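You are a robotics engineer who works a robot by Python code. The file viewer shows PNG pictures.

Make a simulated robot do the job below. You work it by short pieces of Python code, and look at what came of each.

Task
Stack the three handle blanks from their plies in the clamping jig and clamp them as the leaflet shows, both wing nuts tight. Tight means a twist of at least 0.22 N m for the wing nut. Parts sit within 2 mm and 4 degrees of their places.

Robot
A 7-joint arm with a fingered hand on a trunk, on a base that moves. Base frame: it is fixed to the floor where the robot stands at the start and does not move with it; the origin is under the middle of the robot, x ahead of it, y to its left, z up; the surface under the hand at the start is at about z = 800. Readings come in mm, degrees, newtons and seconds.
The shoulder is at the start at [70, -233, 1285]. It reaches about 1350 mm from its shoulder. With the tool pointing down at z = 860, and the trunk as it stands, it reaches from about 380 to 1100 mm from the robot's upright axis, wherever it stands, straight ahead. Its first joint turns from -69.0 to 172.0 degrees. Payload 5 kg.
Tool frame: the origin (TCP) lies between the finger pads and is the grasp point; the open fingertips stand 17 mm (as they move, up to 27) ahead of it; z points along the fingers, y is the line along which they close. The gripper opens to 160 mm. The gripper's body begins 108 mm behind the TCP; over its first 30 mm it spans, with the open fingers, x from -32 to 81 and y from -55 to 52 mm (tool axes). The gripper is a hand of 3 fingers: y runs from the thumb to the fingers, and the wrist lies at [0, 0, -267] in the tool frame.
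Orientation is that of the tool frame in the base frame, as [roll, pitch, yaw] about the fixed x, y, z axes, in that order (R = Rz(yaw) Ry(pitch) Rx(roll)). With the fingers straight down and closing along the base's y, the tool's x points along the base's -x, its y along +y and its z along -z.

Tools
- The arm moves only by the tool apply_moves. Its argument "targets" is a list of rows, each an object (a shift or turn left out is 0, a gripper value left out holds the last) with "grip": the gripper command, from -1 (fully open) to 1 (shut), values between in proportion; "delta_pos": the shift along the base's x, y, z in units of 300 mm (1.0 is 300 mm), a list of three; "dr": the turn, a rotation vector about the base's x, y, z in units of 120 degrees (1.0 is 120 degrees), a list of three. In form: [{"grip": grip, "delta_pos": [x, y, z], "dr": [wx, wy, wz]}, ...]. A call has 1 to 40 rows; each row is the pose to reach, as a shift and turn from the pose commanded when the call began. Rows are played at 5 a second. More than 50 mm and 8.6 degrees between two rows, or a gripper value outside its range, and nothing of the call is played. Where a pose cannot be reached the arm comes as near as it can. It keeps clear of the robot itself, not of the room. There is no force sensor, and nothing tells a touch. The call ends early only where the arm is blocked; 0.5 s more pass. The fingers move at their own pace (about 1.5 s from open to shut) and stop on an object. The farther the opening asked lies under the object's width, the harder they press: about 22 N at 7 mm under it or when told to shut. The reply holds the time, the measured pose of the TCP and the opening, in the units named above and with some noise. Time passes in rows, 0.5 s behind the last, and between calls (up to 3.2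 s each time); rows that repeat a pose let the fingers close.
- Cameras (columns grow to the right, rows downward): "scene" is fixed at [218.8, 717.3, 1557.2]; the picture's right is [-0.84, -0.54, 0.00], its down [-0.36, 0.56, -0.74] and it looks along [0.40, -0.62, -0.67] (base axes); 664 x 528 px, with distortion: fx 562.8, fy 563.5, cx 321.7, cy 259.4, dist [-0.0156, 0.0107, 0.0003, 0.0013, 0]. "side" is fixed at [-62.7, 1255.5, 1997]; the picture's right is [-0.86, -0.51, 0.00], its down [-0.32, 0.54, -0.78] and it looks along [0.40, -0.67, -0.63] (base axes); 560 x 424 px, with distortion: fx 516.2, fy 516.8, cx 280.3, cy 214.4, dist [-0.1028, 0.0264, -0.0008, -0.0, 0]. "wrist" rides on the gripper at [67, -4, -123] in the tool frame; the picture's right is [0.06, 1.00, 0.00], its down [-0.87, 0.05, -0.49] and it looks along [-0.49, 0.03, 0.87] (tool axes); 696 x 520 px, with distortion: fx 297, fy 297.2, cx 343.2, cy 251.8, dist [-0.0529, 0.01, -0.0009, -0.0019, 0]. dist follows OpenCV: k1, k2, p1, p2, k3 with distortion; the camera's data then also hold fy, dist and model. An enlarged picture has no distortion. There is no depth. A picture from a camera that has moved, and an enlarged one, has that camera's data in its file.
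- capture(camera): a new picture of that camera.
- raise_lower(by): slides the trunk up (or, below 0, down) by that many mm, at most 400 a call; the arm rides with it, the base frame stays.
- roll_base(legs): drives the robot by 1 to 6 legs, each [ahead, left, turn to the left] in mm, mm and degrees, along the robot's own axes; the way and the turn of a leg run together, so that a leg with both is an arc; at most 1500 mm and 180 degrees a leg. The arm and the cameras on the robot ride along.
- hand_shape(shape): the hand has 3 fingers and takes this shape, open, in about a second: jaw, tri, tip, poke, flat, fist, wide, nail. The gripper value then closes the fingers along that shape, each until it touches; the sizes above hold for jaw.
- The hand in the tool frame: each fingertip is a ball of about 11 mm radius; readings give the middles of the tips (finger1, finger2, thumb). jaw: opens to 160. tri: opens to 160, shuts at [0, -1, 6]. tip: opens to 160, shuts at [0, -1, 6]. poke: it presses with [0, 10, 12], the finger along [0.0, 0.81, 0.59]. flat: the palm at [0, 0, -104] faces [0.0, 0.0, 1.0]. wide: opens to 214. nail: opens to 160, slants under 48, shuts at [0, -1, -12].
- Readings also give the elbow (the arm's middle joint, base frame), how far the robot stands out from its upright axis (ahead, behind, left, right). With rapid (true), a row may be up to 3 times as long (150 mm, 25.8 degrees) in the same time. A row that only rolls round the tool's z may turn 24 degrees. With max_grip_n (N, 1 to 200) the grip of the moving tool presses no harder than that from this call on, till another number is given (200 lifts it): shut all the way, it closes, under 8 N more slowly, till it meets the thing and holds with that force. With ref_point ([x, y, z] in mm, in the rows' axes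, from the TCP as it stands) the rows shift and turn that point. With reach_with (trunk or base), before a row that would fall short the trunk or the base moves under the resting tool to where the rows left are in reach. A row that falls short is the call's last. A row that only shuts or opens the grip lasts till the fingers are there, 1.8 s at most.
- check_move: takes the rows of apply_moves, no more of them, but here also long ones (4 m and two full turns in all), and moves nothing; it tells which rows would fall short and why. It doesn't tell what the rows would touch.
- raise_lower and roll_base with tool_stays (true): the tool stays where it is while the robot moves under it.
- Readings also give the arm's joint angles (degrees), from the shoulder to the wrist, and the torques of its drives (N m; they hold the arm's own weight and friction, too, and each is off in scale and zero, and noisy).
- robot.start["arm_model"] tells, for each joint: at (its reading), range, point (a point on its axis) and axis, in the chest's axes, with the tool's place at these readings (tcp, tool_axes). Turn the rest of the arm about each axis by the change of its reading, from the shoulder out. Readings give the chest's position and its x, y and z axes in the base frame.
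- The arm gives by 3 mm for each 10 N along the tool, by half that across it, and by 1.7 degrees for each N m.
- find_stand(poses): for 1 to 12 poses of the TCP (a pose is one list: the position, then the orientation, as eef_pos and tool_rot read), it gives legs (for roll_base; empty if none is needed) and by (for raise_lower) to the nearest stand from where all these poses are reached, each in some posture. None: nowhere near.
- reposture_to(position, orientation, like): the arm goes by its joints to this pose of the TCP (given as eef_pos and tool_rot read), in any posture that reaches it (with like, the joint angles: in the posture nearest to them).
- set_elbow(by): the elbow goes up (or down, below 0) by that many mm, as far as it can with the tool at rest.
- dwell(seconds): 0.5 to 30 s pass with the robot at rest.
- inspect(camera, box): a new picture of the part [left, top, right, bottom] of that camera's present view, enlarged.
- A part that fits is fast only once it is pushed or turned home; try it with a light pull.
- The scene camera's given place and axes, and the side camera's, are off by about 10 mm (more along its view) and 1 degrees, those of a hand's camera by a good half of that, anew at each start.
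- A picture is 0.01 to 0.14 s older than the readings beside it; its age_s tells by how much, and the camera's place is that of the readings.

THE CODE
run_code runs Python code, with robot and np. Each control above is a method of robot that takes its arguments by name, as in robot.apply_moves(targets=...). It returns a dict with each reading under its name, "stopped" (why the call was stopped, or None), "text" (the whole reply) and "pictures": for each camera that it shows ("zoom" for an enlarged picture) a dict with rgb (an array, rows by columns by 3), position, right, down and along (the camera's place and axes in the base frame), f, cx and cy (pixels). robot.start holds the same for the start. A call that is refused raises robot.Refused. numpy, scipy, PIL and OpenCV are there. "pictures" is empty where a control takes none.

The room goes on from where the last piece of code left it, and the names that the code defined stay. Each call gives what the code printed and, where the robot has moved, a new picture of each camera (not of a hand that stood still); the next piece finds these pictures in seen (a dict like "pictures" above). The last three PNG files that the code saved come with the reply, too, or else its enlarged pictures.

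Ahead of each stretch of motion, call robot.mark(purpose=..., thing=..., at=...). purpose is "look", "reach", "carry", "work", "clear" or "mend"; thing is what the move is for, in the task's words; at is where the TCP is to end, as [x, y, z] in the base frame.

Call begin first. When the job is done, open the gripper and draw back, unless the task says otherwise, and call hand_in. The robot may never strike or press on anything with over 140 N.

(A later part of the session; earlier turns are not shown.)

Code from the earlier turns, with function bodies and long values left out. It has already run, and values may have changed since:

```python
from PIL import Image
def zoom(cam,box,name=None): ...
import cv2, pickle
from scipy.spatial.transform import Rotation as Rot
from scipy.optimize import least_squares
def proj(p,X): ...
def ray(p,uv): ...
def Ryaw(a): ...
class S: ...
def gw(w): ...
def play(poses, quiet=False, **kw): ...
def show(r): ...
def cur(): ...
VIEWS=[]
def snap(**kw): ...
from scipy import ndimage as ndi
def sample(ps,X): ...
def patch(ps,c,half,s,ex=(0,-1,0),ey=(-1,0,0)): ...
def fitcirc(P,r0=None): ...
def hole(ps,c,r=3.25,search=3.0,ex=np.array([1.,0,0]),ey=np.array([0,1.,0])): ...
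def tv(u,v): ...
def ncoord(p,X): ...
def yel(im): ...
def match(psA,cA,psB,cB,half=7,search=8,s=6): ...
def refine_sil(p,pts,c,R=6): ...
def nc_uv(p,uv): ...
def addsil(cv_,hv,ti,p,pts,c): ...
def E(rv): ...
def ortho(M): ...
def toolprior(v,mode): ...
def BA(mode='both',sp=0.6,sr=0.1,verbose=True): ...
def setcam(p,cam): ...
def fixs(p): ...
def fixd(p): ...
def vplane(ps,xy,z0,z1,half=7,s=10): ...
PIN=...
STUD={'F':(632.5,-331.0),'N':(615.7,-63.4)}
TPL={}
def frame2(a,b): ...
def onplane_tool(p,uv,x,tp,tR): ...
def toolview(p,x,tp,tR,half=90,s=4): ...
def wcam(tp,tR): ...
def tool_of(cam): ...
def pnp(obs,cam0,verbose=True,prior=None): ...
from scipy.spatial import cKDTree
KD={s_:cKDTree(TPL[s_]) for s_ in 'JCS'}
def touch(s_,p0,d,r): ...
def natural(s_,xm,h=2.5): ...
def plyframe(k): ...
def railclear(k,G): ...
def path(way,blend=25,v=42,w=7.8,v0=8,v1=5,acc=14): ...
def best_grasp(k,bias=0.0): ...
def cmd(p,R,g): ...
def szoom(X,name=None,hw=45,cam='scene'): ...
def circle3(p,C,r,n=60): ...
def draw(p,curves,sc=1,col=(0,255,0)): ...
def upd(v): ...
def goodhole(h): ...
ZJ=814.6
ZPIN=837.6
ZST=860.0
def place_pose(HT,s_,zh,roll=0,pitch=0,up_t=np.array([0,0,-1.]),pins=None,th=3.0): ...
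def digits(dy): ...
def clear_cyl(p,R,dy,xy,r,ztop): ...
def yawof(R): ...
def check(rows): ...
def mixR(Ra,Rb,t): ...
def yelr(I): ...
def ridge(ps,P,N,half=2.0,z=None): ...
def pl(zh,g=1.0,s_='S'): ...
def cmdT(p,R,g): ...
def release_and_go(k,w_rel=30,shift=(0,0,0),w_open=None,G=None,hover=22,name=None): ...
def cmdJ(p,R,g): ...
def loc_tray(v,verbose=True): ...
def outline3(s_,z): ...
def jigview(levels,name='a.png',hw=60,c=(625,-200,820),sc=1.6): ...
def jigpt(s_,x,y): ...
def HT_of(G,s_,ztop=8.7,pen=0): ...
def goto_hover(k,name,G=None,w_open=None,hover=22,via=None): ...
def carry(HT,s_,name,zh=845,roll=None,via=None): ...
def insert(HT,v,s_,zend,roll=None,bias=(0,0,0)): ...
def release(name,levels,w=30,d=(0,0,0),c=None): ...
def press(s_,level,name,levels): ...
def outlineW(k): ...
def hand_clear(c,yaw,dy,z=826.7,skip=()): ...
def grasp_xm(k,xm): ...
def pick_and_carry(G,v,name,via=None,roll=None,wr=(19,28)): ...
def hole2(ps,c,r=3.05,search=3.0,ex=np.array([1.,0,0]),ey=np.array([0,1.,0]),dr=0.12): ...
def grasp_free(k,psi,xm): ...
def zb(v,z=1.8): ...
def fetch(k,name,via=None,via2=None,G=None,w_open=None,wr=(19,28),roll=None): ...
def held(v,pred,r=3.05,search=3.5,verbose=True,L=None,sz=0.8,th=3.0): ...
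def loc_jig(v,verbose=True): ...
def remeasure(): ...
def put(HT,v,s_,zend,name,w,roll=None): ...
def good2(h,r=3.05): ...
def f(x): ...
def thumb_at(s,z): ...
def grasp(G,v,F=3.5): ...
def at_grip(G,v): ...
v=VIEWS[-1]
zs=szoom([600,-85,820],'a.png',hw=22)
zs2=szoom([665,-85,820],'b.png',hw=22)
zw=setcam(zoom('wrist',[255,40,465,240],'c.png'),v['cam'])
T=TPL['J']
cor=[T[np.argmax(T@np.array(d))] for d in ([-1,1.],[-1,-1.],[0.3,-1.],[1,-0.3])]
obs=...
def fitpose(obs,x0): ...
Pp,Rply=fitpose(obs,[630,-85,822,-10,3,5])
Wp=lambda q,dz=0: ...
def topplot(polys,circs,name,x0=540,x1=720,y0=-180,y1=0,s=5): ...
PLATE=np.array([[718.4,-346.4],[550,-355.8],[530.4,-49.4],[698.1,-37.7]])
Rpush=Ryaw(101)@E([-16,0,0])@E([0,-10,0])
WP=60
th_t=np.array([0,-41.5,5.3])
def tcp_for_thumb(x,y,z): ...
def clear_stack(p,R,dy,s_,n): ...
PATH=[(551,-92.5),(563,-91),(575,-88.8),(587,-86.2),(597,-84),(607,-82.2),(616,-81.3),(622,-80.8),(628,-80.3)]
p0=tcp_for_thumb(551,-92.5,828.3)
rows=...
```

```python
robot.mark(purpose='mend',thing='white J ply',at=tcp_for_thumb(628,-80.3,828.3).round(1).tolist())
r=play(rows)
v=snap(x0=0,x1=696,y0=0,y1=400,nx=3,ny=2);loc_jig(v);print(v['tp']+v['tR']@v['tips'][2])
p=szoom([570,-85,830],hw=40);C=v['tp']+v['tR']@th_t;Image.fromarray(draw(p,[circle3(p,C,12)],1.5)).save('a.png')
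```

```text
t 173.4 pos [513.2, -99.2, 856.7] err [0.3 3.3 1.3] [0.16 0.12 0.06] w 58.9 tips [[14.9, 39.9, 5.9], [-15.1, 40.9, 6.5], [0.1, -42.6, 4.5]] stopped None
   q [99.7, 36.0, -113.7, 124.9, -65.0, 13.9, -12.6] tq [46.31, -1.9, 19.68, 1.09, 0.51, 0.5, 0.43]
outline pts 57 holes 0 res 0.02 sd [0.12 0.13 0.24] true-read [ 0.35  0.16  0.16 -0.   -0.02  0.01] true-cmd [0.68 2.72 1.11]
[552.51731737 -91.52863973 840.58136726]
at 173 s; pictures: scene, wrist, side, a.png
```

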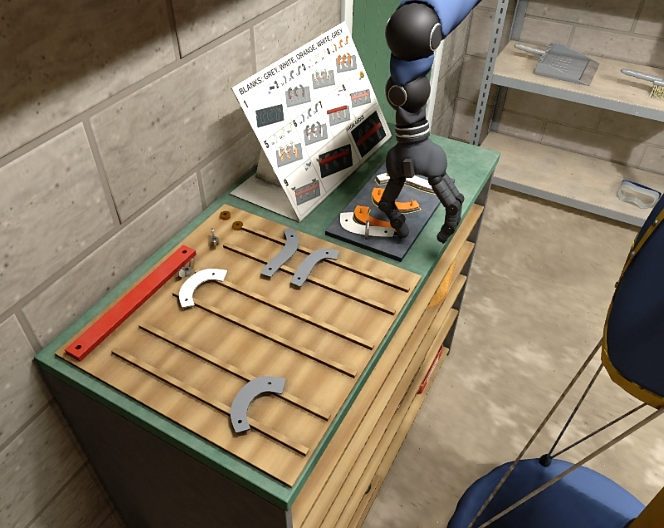

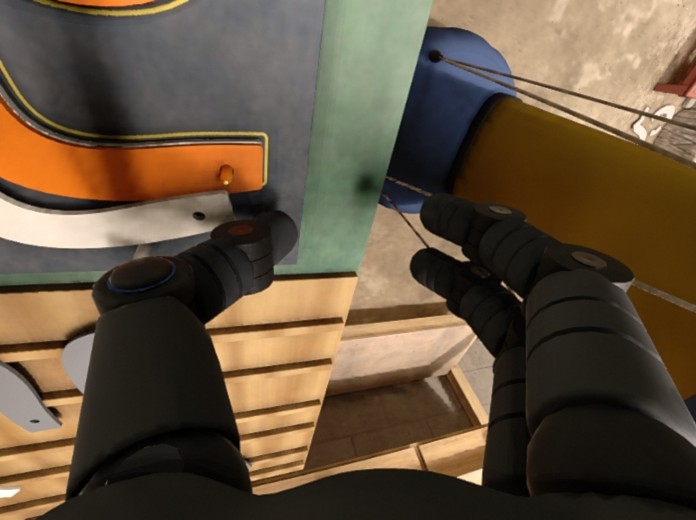

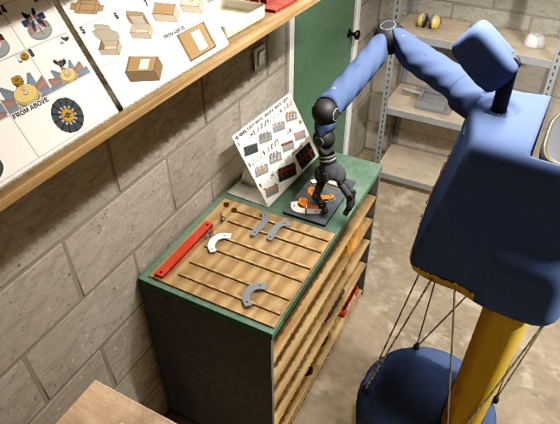

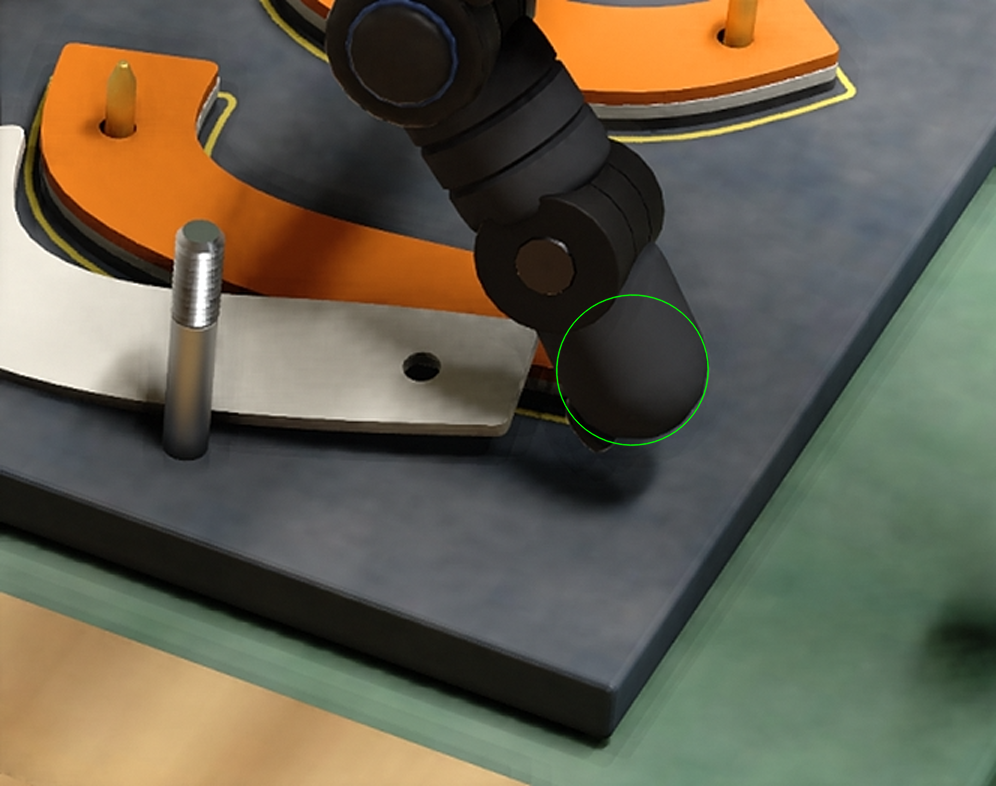

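```python
S.off=np.array([0.6,2.3,1.3]);S.roff=v['tR']@v['cR'].T
PX=np.array(PATH)
def pr(x,z=828.3): return cmd(tcp_for_thumb(x,np.interp(x,PX[:,0],PX[:,1]),z),Rpush,gw(WP))
rows=[pr(551,834),pr(552,830)]+[pr(x) for x in (555,559,564,570,576,582,588,594,599,602)]
r=play(rows)
v=snap(x0=0,x1=696,y0=0,y1=400,nx=3,ny=2);loc_jig(v);print(v['tp']+v['tR']@th_t)
p=szoom([650,-75,820],'a.png',hw=48)
```

```text
t 176.2 pos [564.5, -91.4, 843.9] err [0.7 2.2 0.4] [ 0.21 -0.16  0.2 ] w 59.8 tips [[14.9, 39.9, 5.9], [-15.1, 40.9, 6.5], [0.1, -41.4, 5.1]] stopped None
   q [99.1, 33.6, -114.3, 117.6, -65.1, 15.8, -17.2] tq [48.72, -1.9, 20.8, 0.55, 0.26, 0.46, 0.48]
outline pts 79 holes 1 res 0.02 sd [0.1  0.07 0.22] true-read [-0.07  0.38  0.7   0.02 -0.01 -0.05] true-cmd [0.78 2.5  1.57]
[602.23683571 -82.84122809 828.74141196]
at 176 s; pictures: scene, wrist, side, a.png
```

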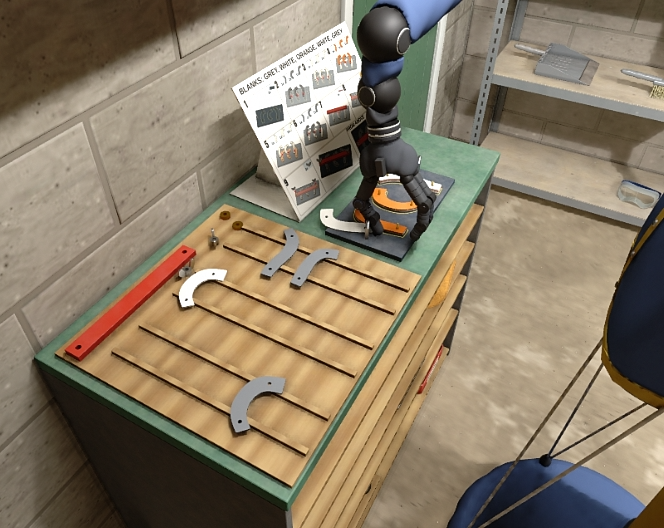

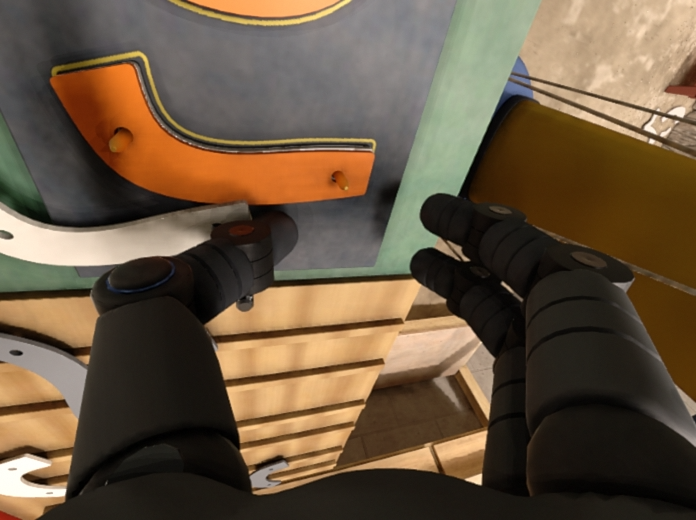

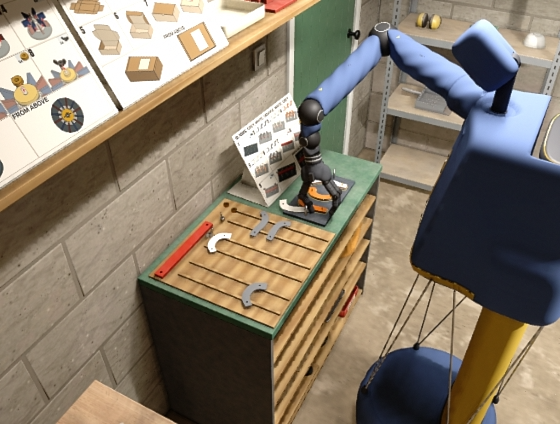

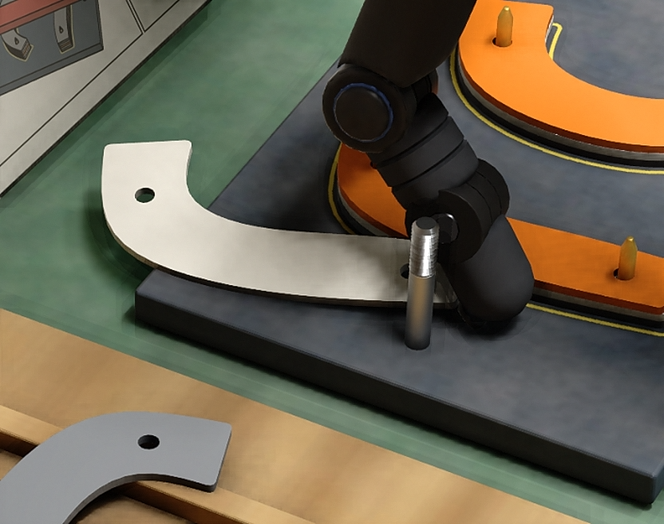

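```python
zs=szoom([705,-65,820],'a.png',hw=22);zs2=szoom([635,-80,820],'b.png',hw=18)
zw=setcam(zoom('wrist',[0,140,270,300],'c.png'),v['cam'])
```

```text
at 176 s; pictures: a.png, b.png, c.png
```

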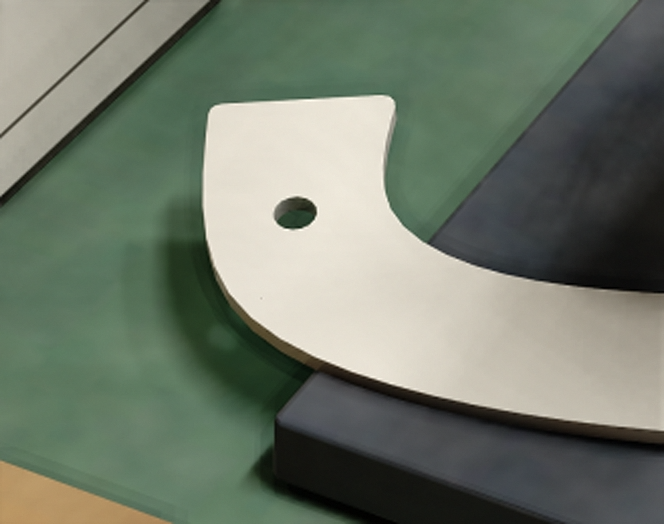

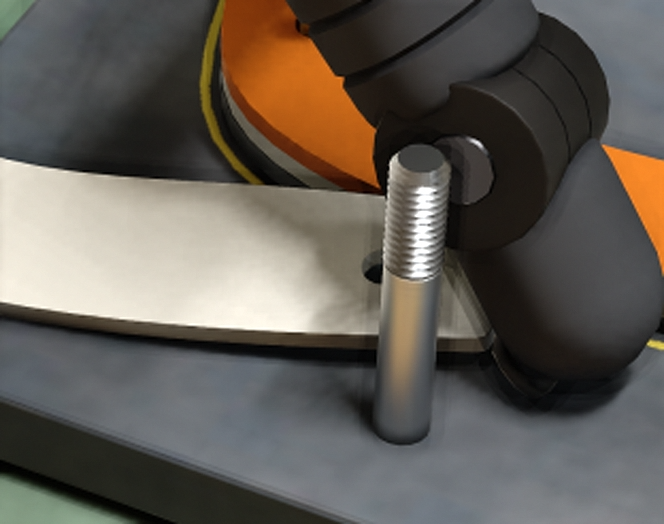

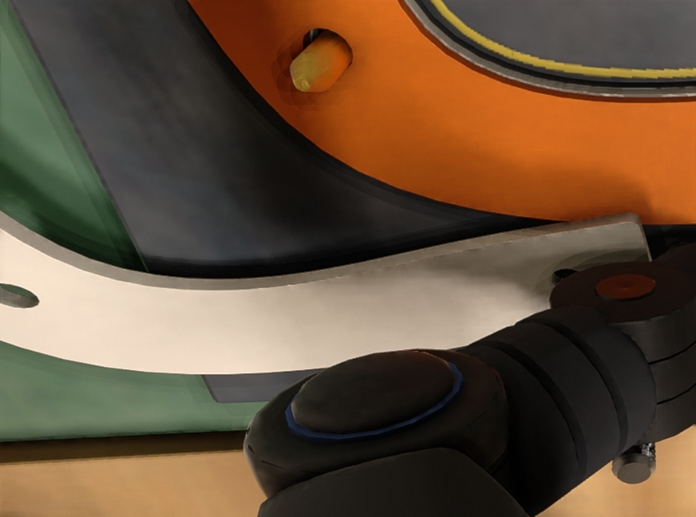

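```python
T=TPL['J']
obs=[(zs,(295,213),(43.9,0)),(zs,(392,97),cor[2]),(zs,(211,106),cor[3]),(zs2,(381,267),(-43.9,0)),(zs2,(488,337),cor[0]),(zw,(14,296),(43.9,0)),(zw,(634,222),cor[1])]
Pp,Rply=fitpose(obs,[675,-70,822,-10,3,5])
def contour_fit(pics,s_,P0,R0_,iters=(2.0,1.0,0.6,0.5),bright=True):
    T=TPL[s_][::6];tg=np.roll(T,-1,0)-np.roll(T,1,0);tg/=np.linalg.norm(tg,axis=1)[:,None];N=np.c_[tg[:,1],-tg[:,0]]
    if cv2.pointPolygonTest(T.astype(np.float32),tuple((T[9]+N[9]).astype(float)),False)>0: N=-N
    T=T+N*0.12;P,R=P0,R0_
    for half in iters:
        L=[]
        for p in pics:
            ts=np.arange(-half-0.5,half+0.51,0.1);Q=T[:,None]+ts[None,:,None]*N[:,None];X=P+np.concatenate([Q,0*Q[...,:1]],-1)@R.T
            I,ok=sample([p],X);g=ndi.gaussian_filter1d(I.sum(2),1.2,axis=1,order=1)[:,5:-5];k=g.argmin(1);ii=np.arange(len(T))
            m=ok.all(1)&(g[ii,k]<-6)&(k>0)&(k<g.shape[1]-1)&(I[:,0].min(1)>70)
            d=X[ii,k+5][m]-p['position'];L.append((p['position'],d/np.linalg.norm(d,axis=1)[:,None],m))
        def f(x):
            Rn=R@E(x[3:]);Pn=P+x[:3];o=[]
            for C,d,m in L:
                c=(C-Pn)@Rn;dd=d@Rn;Y=c+dd*(-c[2]/dd[:,2])[:,None];o.append(((Y[:,:2]-T[m])*N[m]).sum(1))
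            return np.concatenate(o+[x*0.02])
        o=least_squares(f,np.zeros(6),loss='cauchy',f_scale=0.2);P=P+o.x[:3];R=R@E(o.x[3:])
    print('pts',[int(m.sum()) for _,_,m in L],'res',np.median(np.abs(o.fun)).round(2),P.round(2),Rot.from_matrix(R).as_euler('xyz',degrees=True).round(2));return P,R
Pp,Rply=contour_fit([zs,zs2,zw],'J',Pp,Rply);Wp=lambda q,dz=0:Pp+Rply@np.r_[q,-dz]
for xx in (-57,-40,-15,0,15,30,38,45,60):
    m=T[np.abs(T[:,0]-xx)<0.3];print(xx,Wp(m[m[:,1].argmax()]).round(1),Wp(m[m[:,1].argmin()]).round(1))
print('cog',Wp((4.06,3.9)).round(1))
O=np.array([Wp(q) for q in T])
topplot([(O,(0,0,255)),(outline3('J',0),(255,128,0)),(PLATE,(0,0,0))],[(STUD['N'],3.8,(0,0,0))]+[(PIN[k],2.5,(150,120,0)) for k in PIN],'a.png',x0=590,x1=780,y0=-150)
Image.fromarray(np.hstack([draw(p,[proj(p,O)],1,(255,0,0))[:517] for p in (zs,zw)])).save('b.png')
```

```text
[ 6.7219e+02 -7.6140e+01  8.2259e+02 -1.0410e+01  6.6000e-01  6.9100e+00] 1.25
pts [156, 93, 117] res 0.09 [672.31 -75.94 822.6 ] [-11.65   0.91   7.12]
-57 [615.1 -75.2 821.9] [617.7 -97.3 826.5]
-40 [631.2 -67.7 820.5] [634.  -92.1 825.6]
-15 [655.2 -58.  818.7] [658.  -82.8 823.9]
0 [669.5 -53.6 817.9] [672.4 -77.1 822.8]
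15 [684.3 -50.5 817.5] [687.3 -73.8 822.3]
30 [698.9 -49.4 817.4] [702.8 -76.3 823. ]
38 [707.1 -50.5 817.7] [712.7 -89.8 825.9]
45 [714.6 -53.1 818.3] [719.6 -93.3 826.6]
60 [731.9 -71.4 822.2] [733.8 -84.8 825. ]
cog [675.9 -71.6 821.7]
at 176 s; pictures: a.png, b.png
```

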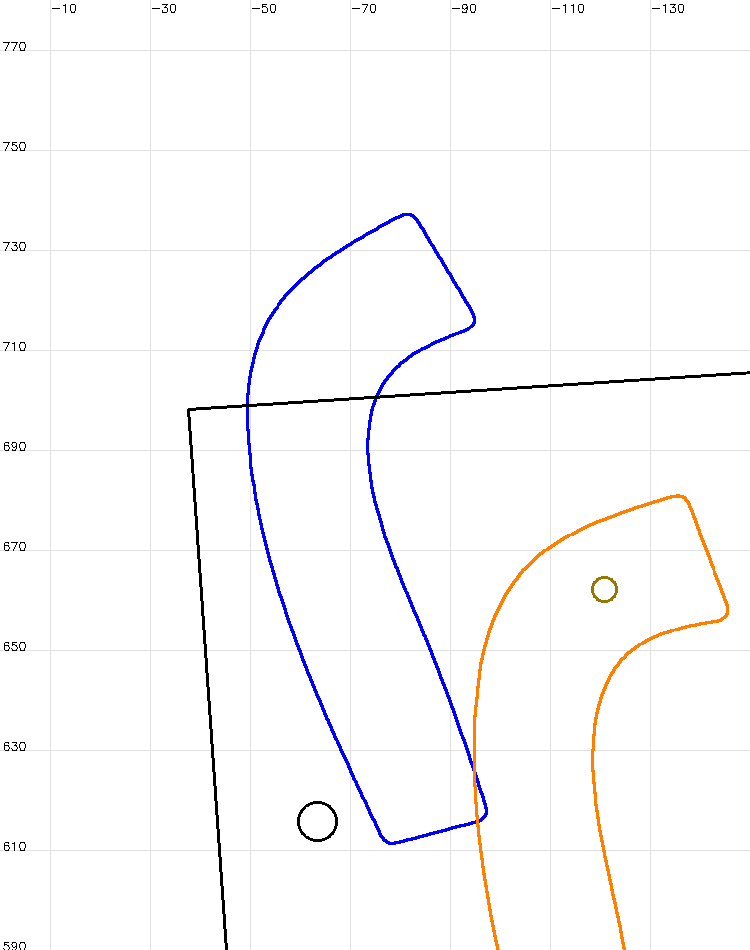

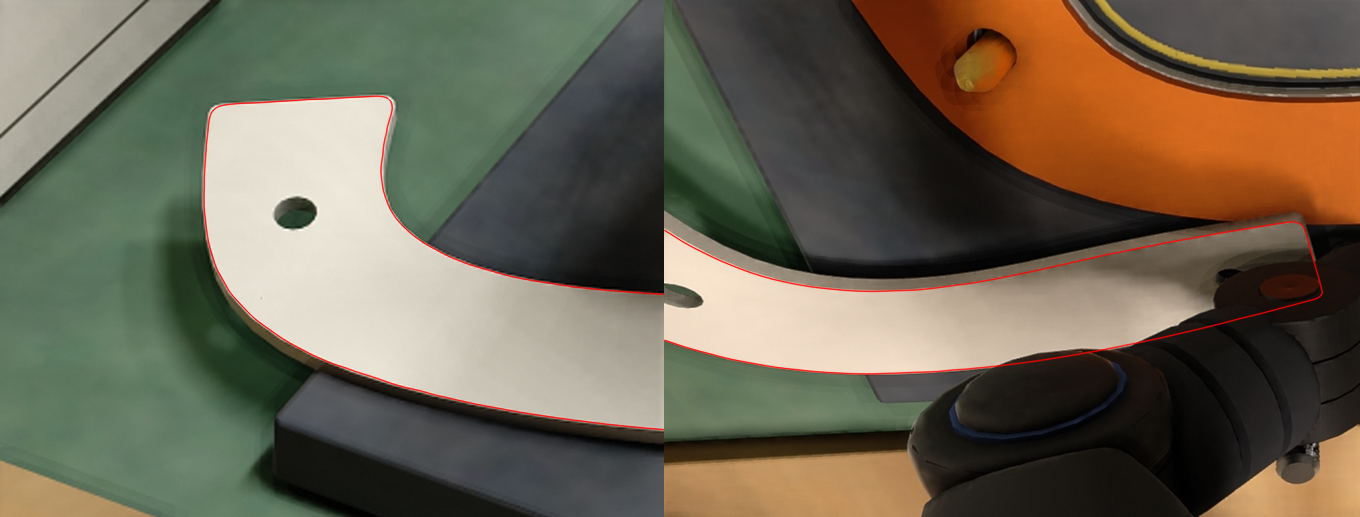

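```python
S.off=np.array([0.7,2.4,1.6])
rows=[cmd(tcp_for_thumb(x,y,828.3),Rpush,gw(WP)) for x,y in ((604,-81.3),(606.5,-80),(609,-79.6),(612,-79.9))]
r=play(rows)
v=snap(x0=0,x1=696,y0=0,y1=400,nx=3,ny=2);loc_jig(v);print(v['tp']+v['tR']@th_t)
def look_ply(P0,R0_):
    zs=szoom([712,-65,820],hw=24);zs2=szoom([650,-75,820],hw=22);zw=setcam(zoom('wrist',[0,140,270,300]),v['cam'])
    P,R=contour_fit([zs,zs2,zw],'J',P0,R0_,iters=(5,4,3,2,1,0.6,0.5));O=P+np.c_[TPL['J'],np.zeros(len(TPL['J']))]@R.T
    Image.fromarray(np.hstack([draw(p,[proj(p,O)],1,(255,0,0))[:517] for p in (zs,zs2)])).save('b.png');print('cog',(P+R@[4.06,3.9,0]).round(1))
    return P,R
Pp,Rply=look_ply(Pp+[10,3,-2],E([0,0,7])@E([-6,0,0]))
```

```text
t 177.6 pos [573.4, -89.6, 845.1] err [-0.3  0.9  1.9] [ 0.31 -0.15  0.2 ] w 59.4 tips [[14.9, 39.9, 5.9], [-15.1, 40.9, 6.5], [-0.3, -43.0, 4.7]] stopped None
   q [99.1, 33.2, -114.2, 116.3, -65.3, 16.3, -17.9] tq [47.34, -1.82, 19.47, -0.77, 0.18, 0.36, 0.38]
outline pts 76 holes 1 res 0.02 sd [0.09 0.07 0.21] true-read [ 0.5   0.97 -0.2  -0.    0.01 -0.02] true-cmd [0.39 1.49 2.41]
[611.74107023 -80.69278088 829.29199802]
pts [169, 111, 137] res 0.1 [684.3 -75.6 819.7] [0.02 6.67 4.99]
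cog [688.  -71.4 819.2]
at 178 s; pictures: scene, wrist, side, b.png
```

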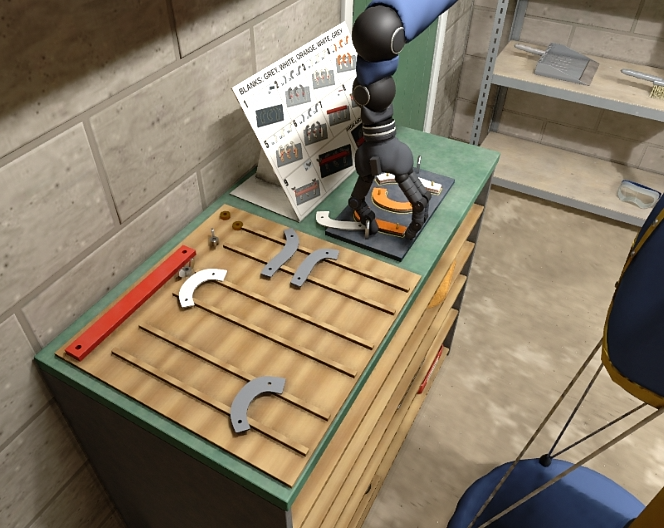

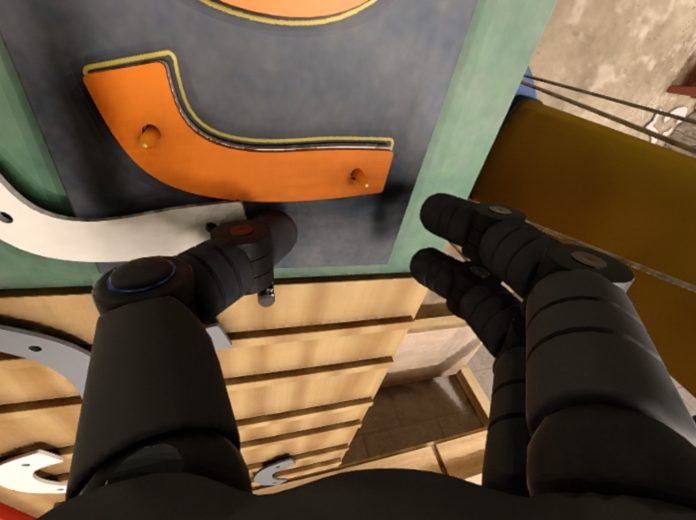

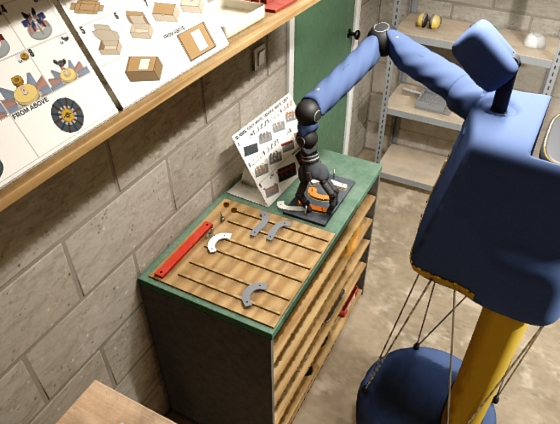

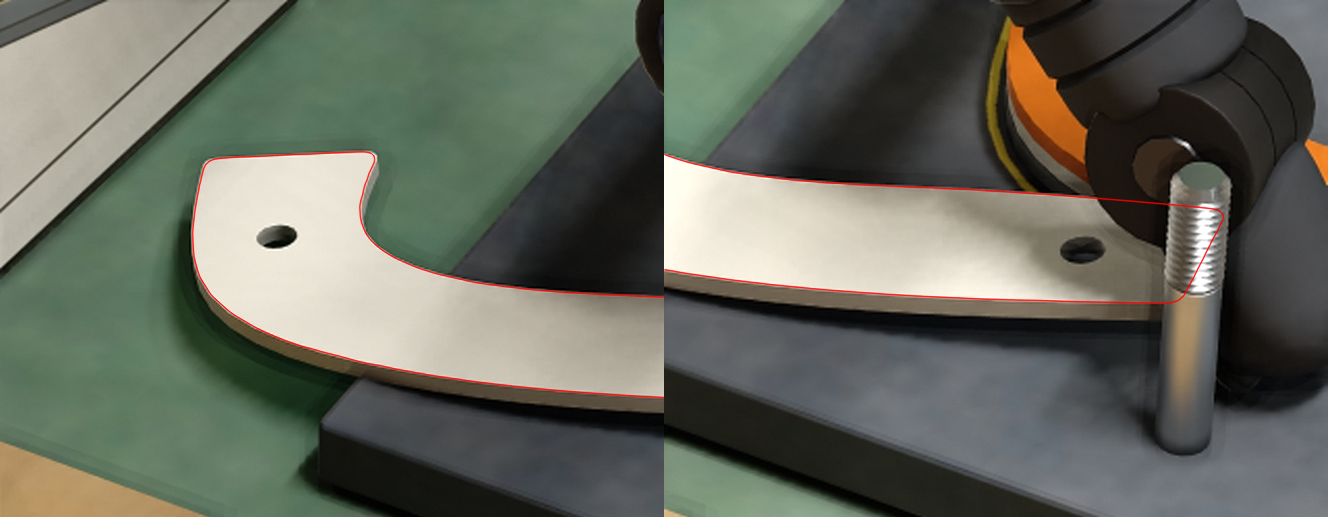

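```python
rows=[cmd(tcp_for_thumb(x,y,828.0),Rpush,gw(WP)) for x,y in ((614.5,-80.0),(617,-79.7))]
r=play(rows)
v=snap(x0=0,x1=696,y0=0,y1=400,nx=3,ny=2);loc_jig(v);print(v['tp']+v['tR']@th_t)
Pp,Rply=look_ply(Pp+[4,0,-1],E([0,0,5])@E([0,4,0]))
```

```text
t 178.4 pos [578.1, -89.4, 845.2] err [-0.6  0.9  2.3] [ 0.31 -0.15  0.2 ] w 58.8 tips [[14.9, 39.9, 5.9], [-15.1, 40.9, 6.5], [-0.3, -41.2, 5.5]] stopped None
   q [99.1, 33.0, -114.1, 115.6, -65.4, 16.6, -18.4] tq [47.68, -1.6, 20.34, -0.28, 0.12, 0.35, 0.34]
outline pts 79 holes 1 res 0.02 sd [0.09 0.07 0.19] true-read [ 0.36  0.66  0.11  0.01 -0.01 -0.02] true-cmd [0.19 1.8  2.42]
[616.54808049 -80.20144439 829.00075148]
pts [171, 115, 147] res 0.1 [684.57 -75.14 817.61] [-0.14 -0.15  3.64]
cog [688.4 -71.  817.6]
at 178 s; pictures: scene, wrist, side, b.png
```

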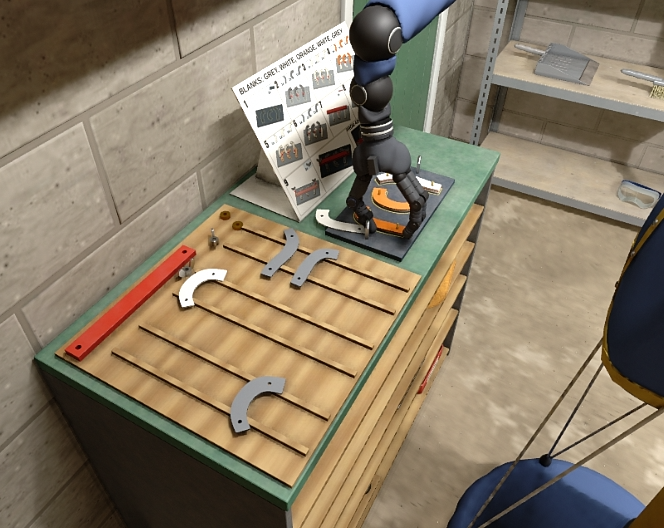

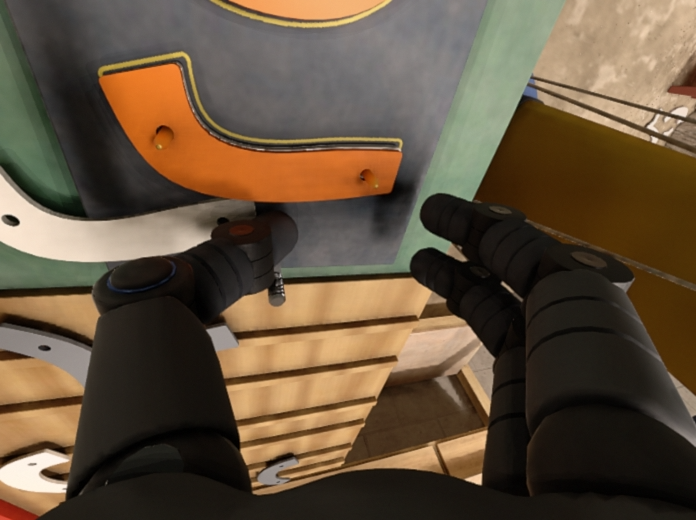

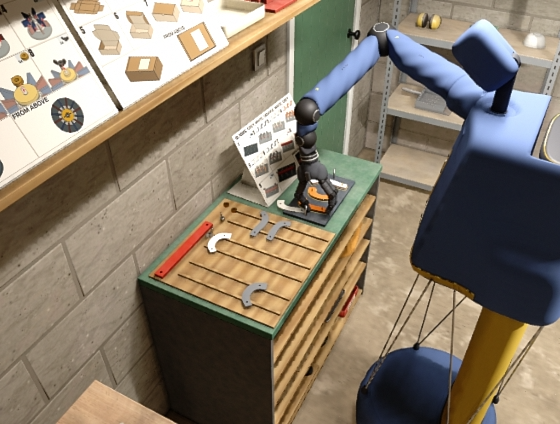

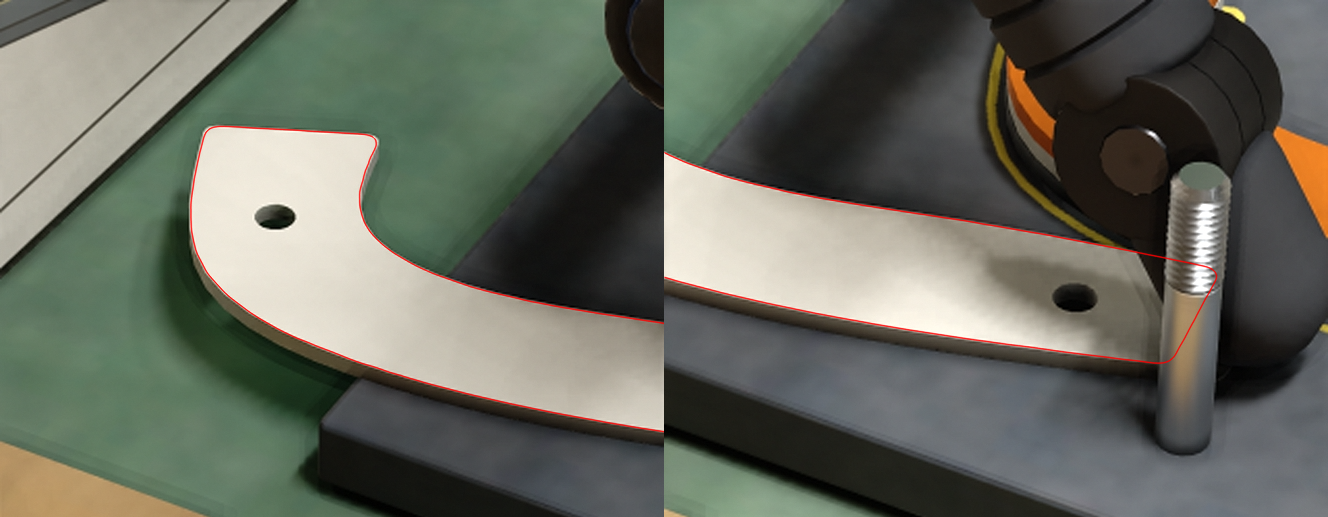

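```python
def hookgrasp(beta,lat):
    b=np.radians(beta);n=np.array([np.sin(b),np.cos(b)]);e=np.array([n[1],-n[0]]);m=np.array([24.,-16])+lat*e
    t,nt=touch('J',m-12*n,n,12);a,na=touch('J',m+75*n-15*e,-n,11);c,nc=touch('J',m+75*n+15*e,-n,11)
    ang=lambda u,v:round(np.degrees(np.arctan2(u[0]*v[1]-u[1]*v[0],u@v)))
    return dict(t=t,a=a,b=c,n=n,mis=(c-a)@n,dev=[ang(n,nt),ang(-n,na),ang(-n,nc)],dy=((a+c)/2-t)@n)
edge_x=lambda y:698.1+(-37.7-y)*(718.4-698.1)/(346.4-37.7)
for beta in (20,30,35,40,45,50,55):
    for lat in (-2,0,2):
        g=hookgrasp(beta,lat);W=lambda q:(Pp+Rply@np.r_[q,0])[:2]
        print(beta,lat,g['t'].round(1),g['a'].round(1),g['b'].round(1),'mis',round(g['mis'],1),g['dev'],'dy',round(g['dy'],1),'thumb past edge',round(W(g['t'])[0]-edge_x(W(g['t'])[1]),1))
rows=[cmd(tcp_for_thumb(x,y,828.0),Rpush,gw(WP)) for x,y in ((620,-79.7),(622.5,-79.7),(624.5,-79.7))]
r=play(rows)
v=snap(x0=0,x1=696,y0=0,y1=400,nx=3,ny=2);loc_jig(v);print(v['tp']+v['tR']@th_t)
Pp,Rply=look_ply(Pp+[2,0,0],Rply)
```

```text
20 -2 [ 22.7 -13.7] [24.5 35. ] [53.  25.6] mis 0.9 [-19, 16, -18] dy 46.8 thumb past edge 6.7
20 0 [ 24.2 -15.5] [26.6 34.9] [54.6 24.3] mis -0.4 [-40, 19, -22] dy 47.9 thumb past edge 8.2
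20 2 [ 25.4 -18.1] [28.6 34.7] [56.2 22.8] mis -1.8 [-52, 14, -22] dy 49.9 thumb past edge 9.4
30 -2 [ 22.9 -13.9] [33.2 34. ] [59.5 19.4] mis 0.5 [-12, 18, -21] dy 46.9 thumb past edge 7.0
30 0 [ 24.3 -15.6] [35.3 33.6] [60.8 17.7] mis -1.0 [-31, 17, -23] dy 47.6 thumb past edge 8.3
30 2 [ 25.3 -17.8] [37.3 33.1] [62.1 16. ] mis -2.4 [-42, 15, -24] dy 48.9 thumb past edge 9.3
35 -2 [ 23.  -13.9] [37.6 33. ] [62.2 15.9] mis 0.1 [-7, 20, -20] dy 46.8 thumb past edge 7.0
35 0 [ 24.3 -15.6] [39.6 32.4] [63.4 14.1] mis -1.4 [-26, 17, -23] dy 47.4 thumb past edge 8.3
35 2 [ 25.2 -17.7] [41.5 31.7] [64.5 12.2] mis -2.8 [-36, 14, -24] dy 48.4 thumb past edge 9.3
40 -2 [ 23.1 -14. ] [41.7 31.6] [64.5 12.1] mis -0.3 [-7, 20, -19] dy 46.8 thumb past edge 7.1
40 0 [ 24.3 -15.6] [43.7 30.9] [65.6 10.3] mis -1.7 [-20, 19, -20] dy 47.2 thumb past edge 8.3
40 2 [ 25.2 -17.7] [45.7 30. ] [66.7  8.4] mis -3.1 [-32, 14, -22] dy 48.1 thumb past edge 9.2
45 -2 [ 23.1 -14. ] [45.9 29.9] [66.7  8.3] mis -0.6 [-4, 19, -18] dy 46.9 thumb past edge 7.2
45 0 [ 24.3 -15.7] [47.7 28.9] [67.6  6.4] mis -1.9 [-15, 15, -20] dy 47.2 thumb past edge 8.4
45 2 [ 25.2 -17.6] [49.5 27.9] [68.5  4.5] mis -3.1 [-27, 14, -21] dy 47.8 thumb past edge 9.2
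50 -2 [ 23.2 -14.1] [49.7 27.8] [68.5  4.4] mis -0.6 [2, 19, -16] dy 46.9 thumb past edge 7.2
50 0 [ 24.3 -15.7] [51.5 26.7] [69.4  2.5] mis -1.8 [-11, 17, -16] dy 47.1 thumb past edge 8.4
50 2 [ 25.2 -17.6] [53.2 25.5] [70.2  0.6] mis -3.0 [-22, 12, -17] dy 47.7 thumb past edge 9.2
55 -2 [ 23.2 -14.1] [53.4 25.3] [70.2  0.5] mis -0.4 [6, 16, -13] dy 47.1 thumb past edge 7.2
55 0 [ 24.4 -15.7] [54.9 24. ] [71.  -1.4] mis -1.4 [-6, 12, -13] dy 47.1 thumb past edge 8.4
55 2 [ 25.2 -17.6] [56.5 22.6] [71.8 -3.3] mis -2.3 [-17, 13, -12] dy 47.5 thumb past edge 9.2
t 179.4 pos [586.7, -87.8, 845.0] err [0.5 2.5 2.1] [ 0.21 -0.16  0.2 ] w 60.5 tips [[14.9, 39.9, 5.9], [-15.1, 40.9, 6.5], [0.0, -43.2, 5.0]] stopped None
   q [99.1, 32.7, -114.1, 114.6, -65.6, 17.1, -19.1] tq [49.58, -2.22, 21.16, -0.44, 0.11, 0.52, 0.43]
outline pts 77 holes 2 res 0.02 sd [0.08 0.06 0.17] true-read [-0.38 -0.09  0.6   0.02 -0.   -0.02] true-cmd [0.45 2.14 2.73]
[624.30872432 -79.89616337 829.30405106]
pts [178, 98, 135] res 0.1 [689.09 -73.99 817.61] [-0.15 -0.15  4.62]
cog [692.8 -69.8 817.6]
at 179 s; pictures: scene, wrist, side, b.png
```

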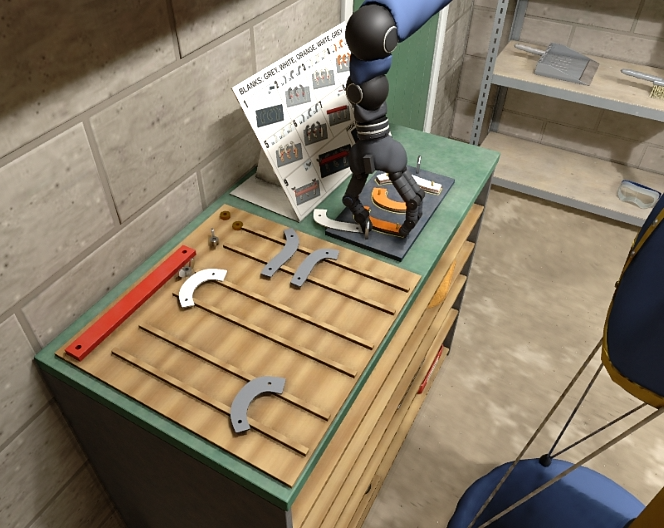

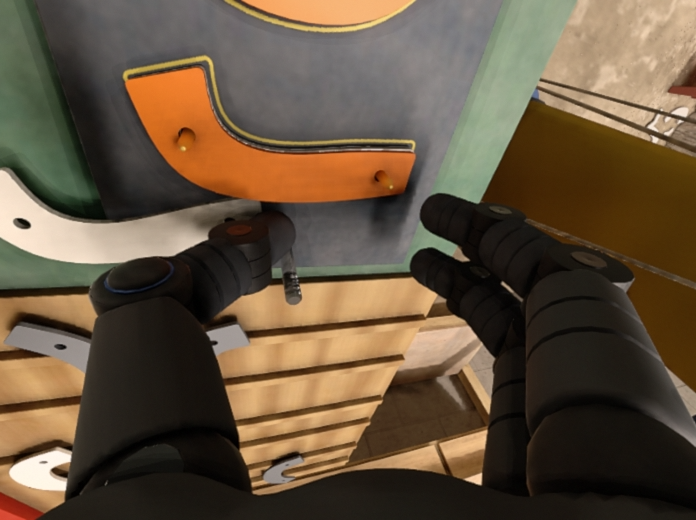

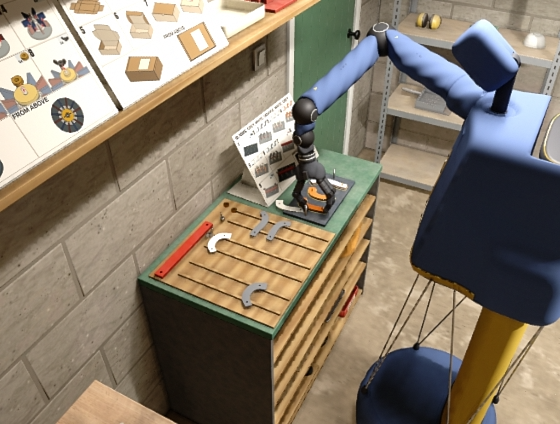

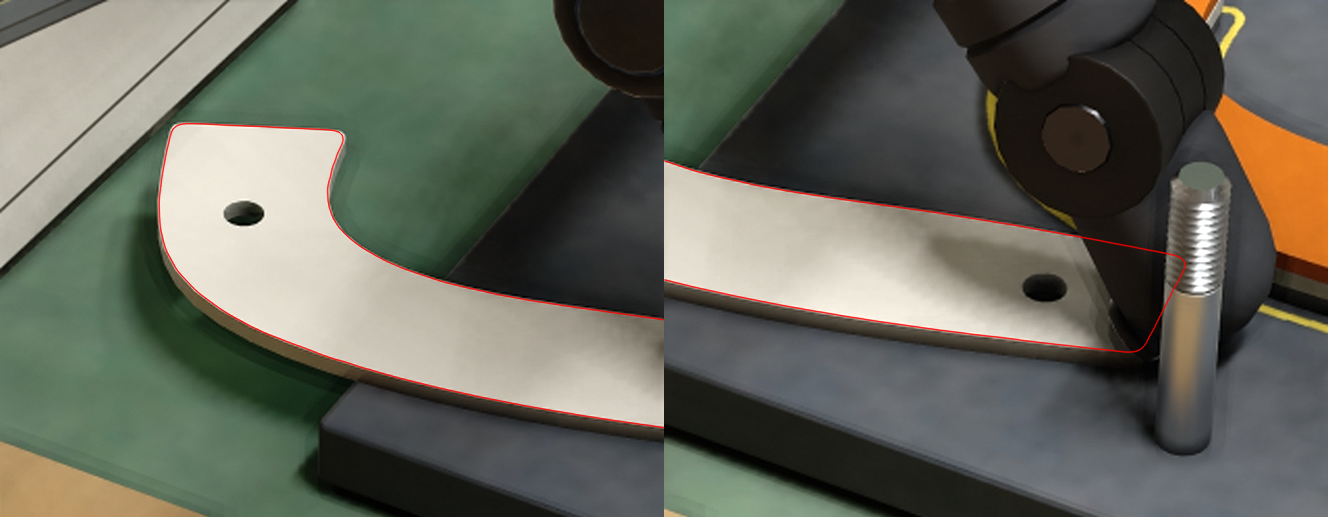

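```python
g=hookgrasp(25,-1.5);print(g)
W2=lambda q:(Pp+Rply@np.r_[q,0])[:2];nW=(Rply@np.r_[g['n'],0])[:2];nW/=np.linalg.norm(nW)
yawH=np.degrees(np.arctan2(nW[1],nW[0]))-90;RH=Ryaw(yawH)
th_open=W2(np.array([23.2,-15.9]));print('thumb',th_open,th_open[0]-edge_x(th_open[1]),KD['J'].query([23.2,-15.9])[0],yawH)
WH=35;cH=th_open+nW*29.5;ZH=822.3
robot.mark(purpose='reach',thing='white J ply',at=[*cH.round(1).tolist(),ZH])
p1=S.p.copy();S.off=np.array([0.6,1.8,1.4]);S.roff=E([0.1,0.1,0])
rows=path([(p1+[-2,-1,6],S.R,S.g),(p1+[-2,-1,52],S.R,S.g),cmd([cH[0]-15,cH[1],895],mixR(S.R,RH,0.95),gw(WH)),cmd([*cH,ZH+40],RH,gw(WH)),cmd([*cH,ZH+20],RH,gw(WH))],blend=15,v0=4,v1=4)
r=play(rows)
v=snap(x0=0,x1=696,y0=0,y1=400,nx=3,ny=2);loc_jig(v)
ps=[setcam(q,v['cam']) for q in v['ps']]
for q in (-43.92,43.92):
    X=Pp+Rply@[q,0,0];h=hole2(ps,X);print(X.round(2),None if h is None else (h[0].round(2),h[1:]))
print(v['tp'],cH,[(v['tp']+v['tR']@t).round(1) for t in v['tips']])
p=szoom([715,-65,830],'a.png',hw=40)
```

```text
{'t': array([ 23.21251368, -14.13946749]), 'a': array([29.41311557, 34.65078993]), 'b': array([56.75941908, 22.30907957]), 'n': array([0.42261826, 0.90630779]), 'mis': np.float64(0.3716590470140056), 'dev': [-24, 17, -18], 'dy': np.float64(47.02530735168641)}
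thumb [713.49932341 -87.97282988] 12.093400353376978 13.092585569782775 -20.378515430888456
t 184.2 pos [722.2, -62.0, 842.2] err [-1.   0.1  1.3] [-0.12  0.08 -0.02] w 36.0 tips [[15.0, 28.0, 6.0], [-14.2, 28.0, 5.5], [0.1, -29.2, 5.0]] stopped None
   q [98.5, 24.8, -112.3, 104.6, -70.3, 2.5, 99.1] tq [54.77, 0.16, 22.65, -1.24, -0.12, 0.18, 0.47]
outline pts 84 holes 1 res 0.03 sd [0.1  0.08 0.19] true-read [ 0.09 -0.03 -0.18  0.05  0.04 -0.04] true-cmd [-0.75  0.42  0.85]
[645.32 -77.53 817.5 ] (array([645.68, -77.32, 817.5 ]), (np.float64(3.049922710711347), np.float64(0.023076645730572443), np.float64(1.0)))
[732.87 -70.46 817.72] (array([733.18, -70.54, 817.72]), (np.float64(3.032511004442141), np.float64(0.02241623256272418), np.float64(1.0)))
[722.42039719 -61.70320048 841.74596586] [723.77183005 -60.3191573 ] [array([718.1, -30.3, 835.6]), array([745.5, -40.4, 836.2]), array([712.1, -89.1, 836.8])]
at 184 s; pictures: scene, wrist, side, a.png
```

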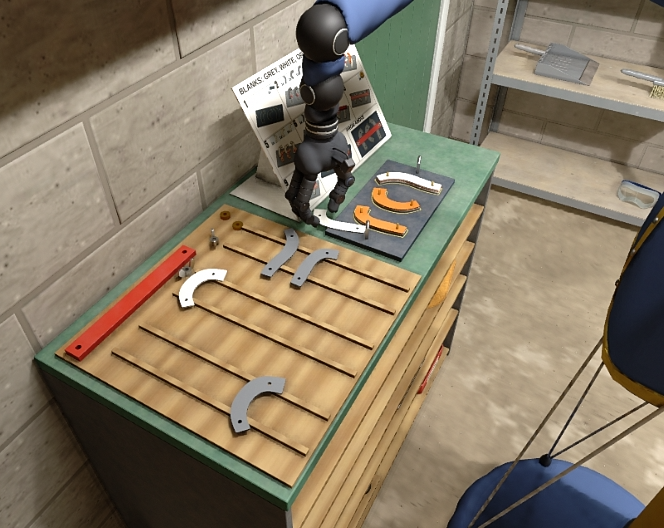

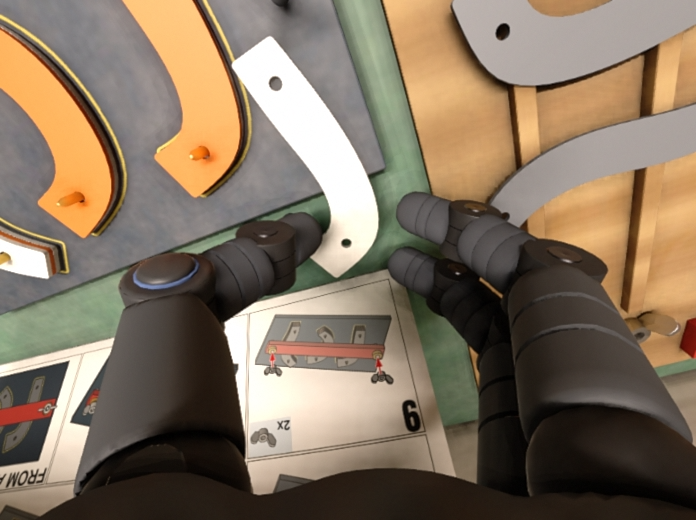

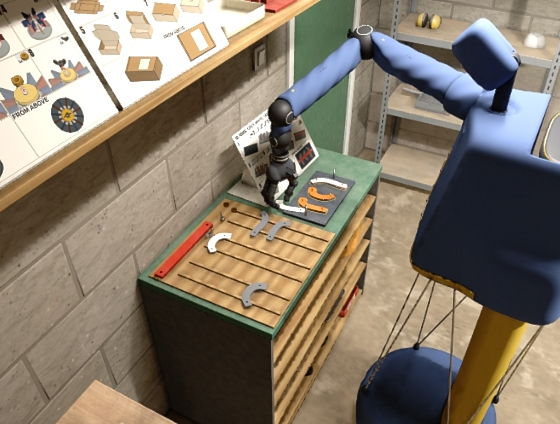

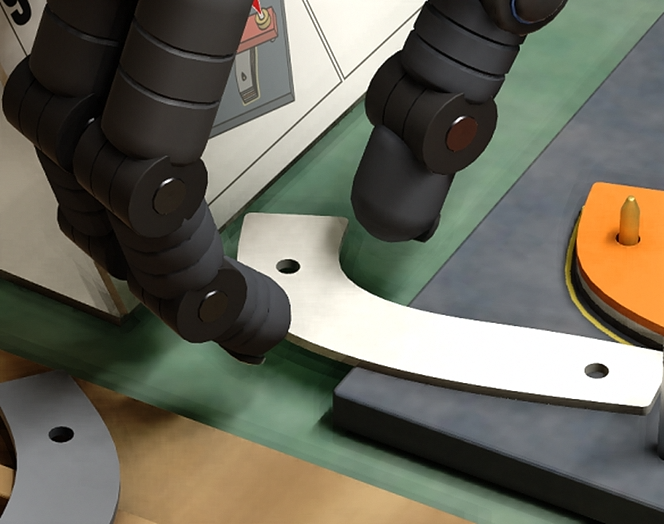

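```python
Pp=Pp+[0.3,0.05,0];cH=cH+[0.3,0.05]
upd(v);S.off=np.array([-0.45,0.8,1.3])
r=play([cmd([*cH,ZH+dz],RH,gw(WH)) for dz in (14,8,4,1.5,0)])
v=snap(x0=0,x1=696,y0=0,y1=400,nx=3,ny=2);loc_jig(v)
ps=[setcam(q,v['cam']) for q in v['ps']]
for q in (-43.92,43.92):
    X=Pp+Rply@[q,0,0];h=hole2(ps,X);print(X.round(2),None if h is None else (h[0].round(2),h[1:]))
print(v['tp'],cH,[(v['tp']+v['tR']@t).round(1) for t in v['tips']])
p=szoom([705,-65,822],'a.png',hw=36)
```

```text
t 185.7 pos [725.2, -60.3, 821.7] err [0.7 0.8 0.7] [-0.02 -0.2  -0.06] w 36.0 tips [[15.0, 28.0, 6.0], [-14.2, 28.0, 5.5], [0.1, -29.2, 5.0]] stopped None
   q [97.4, 24.5, -113.4, 103.8, -68.6, 1.1, 98.6] tq [53.48, -0.62, 21.07, -0.79, -0.03, 0.1, 0.53]
outline pts 60 holes 1 res 0.03 sd [0.1  0.09 0.18] true-read [ 0.31  0.07  0.11  0.01  0.01 -0.01] true-cmd [0.85 0.5  1.16]
[645.62 -77.48 817.5 ] (array([646.25, -78.41, 817.5 ]), (np.float64(3.058124310187866), np.float64(0.0013158595620481606), np.float64(1.0)))
[733.17 -70.41 817.72] (array([733.43, -68.77, 817.72]), (np.float64(3.041985622837343), np.float64(0.022119036416131443), np.float64(1.0)))
[725.37616065 -60.56593385 822.16308043] [724.07183005 -60.2691573 ] [array([721.1, -29.1, 816.2]), array([748.5, -39.3, 816.8]), array([715.1, -87.9, 817.1])]
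at 186 s; pictures: scene, wrist, side, a.png
```

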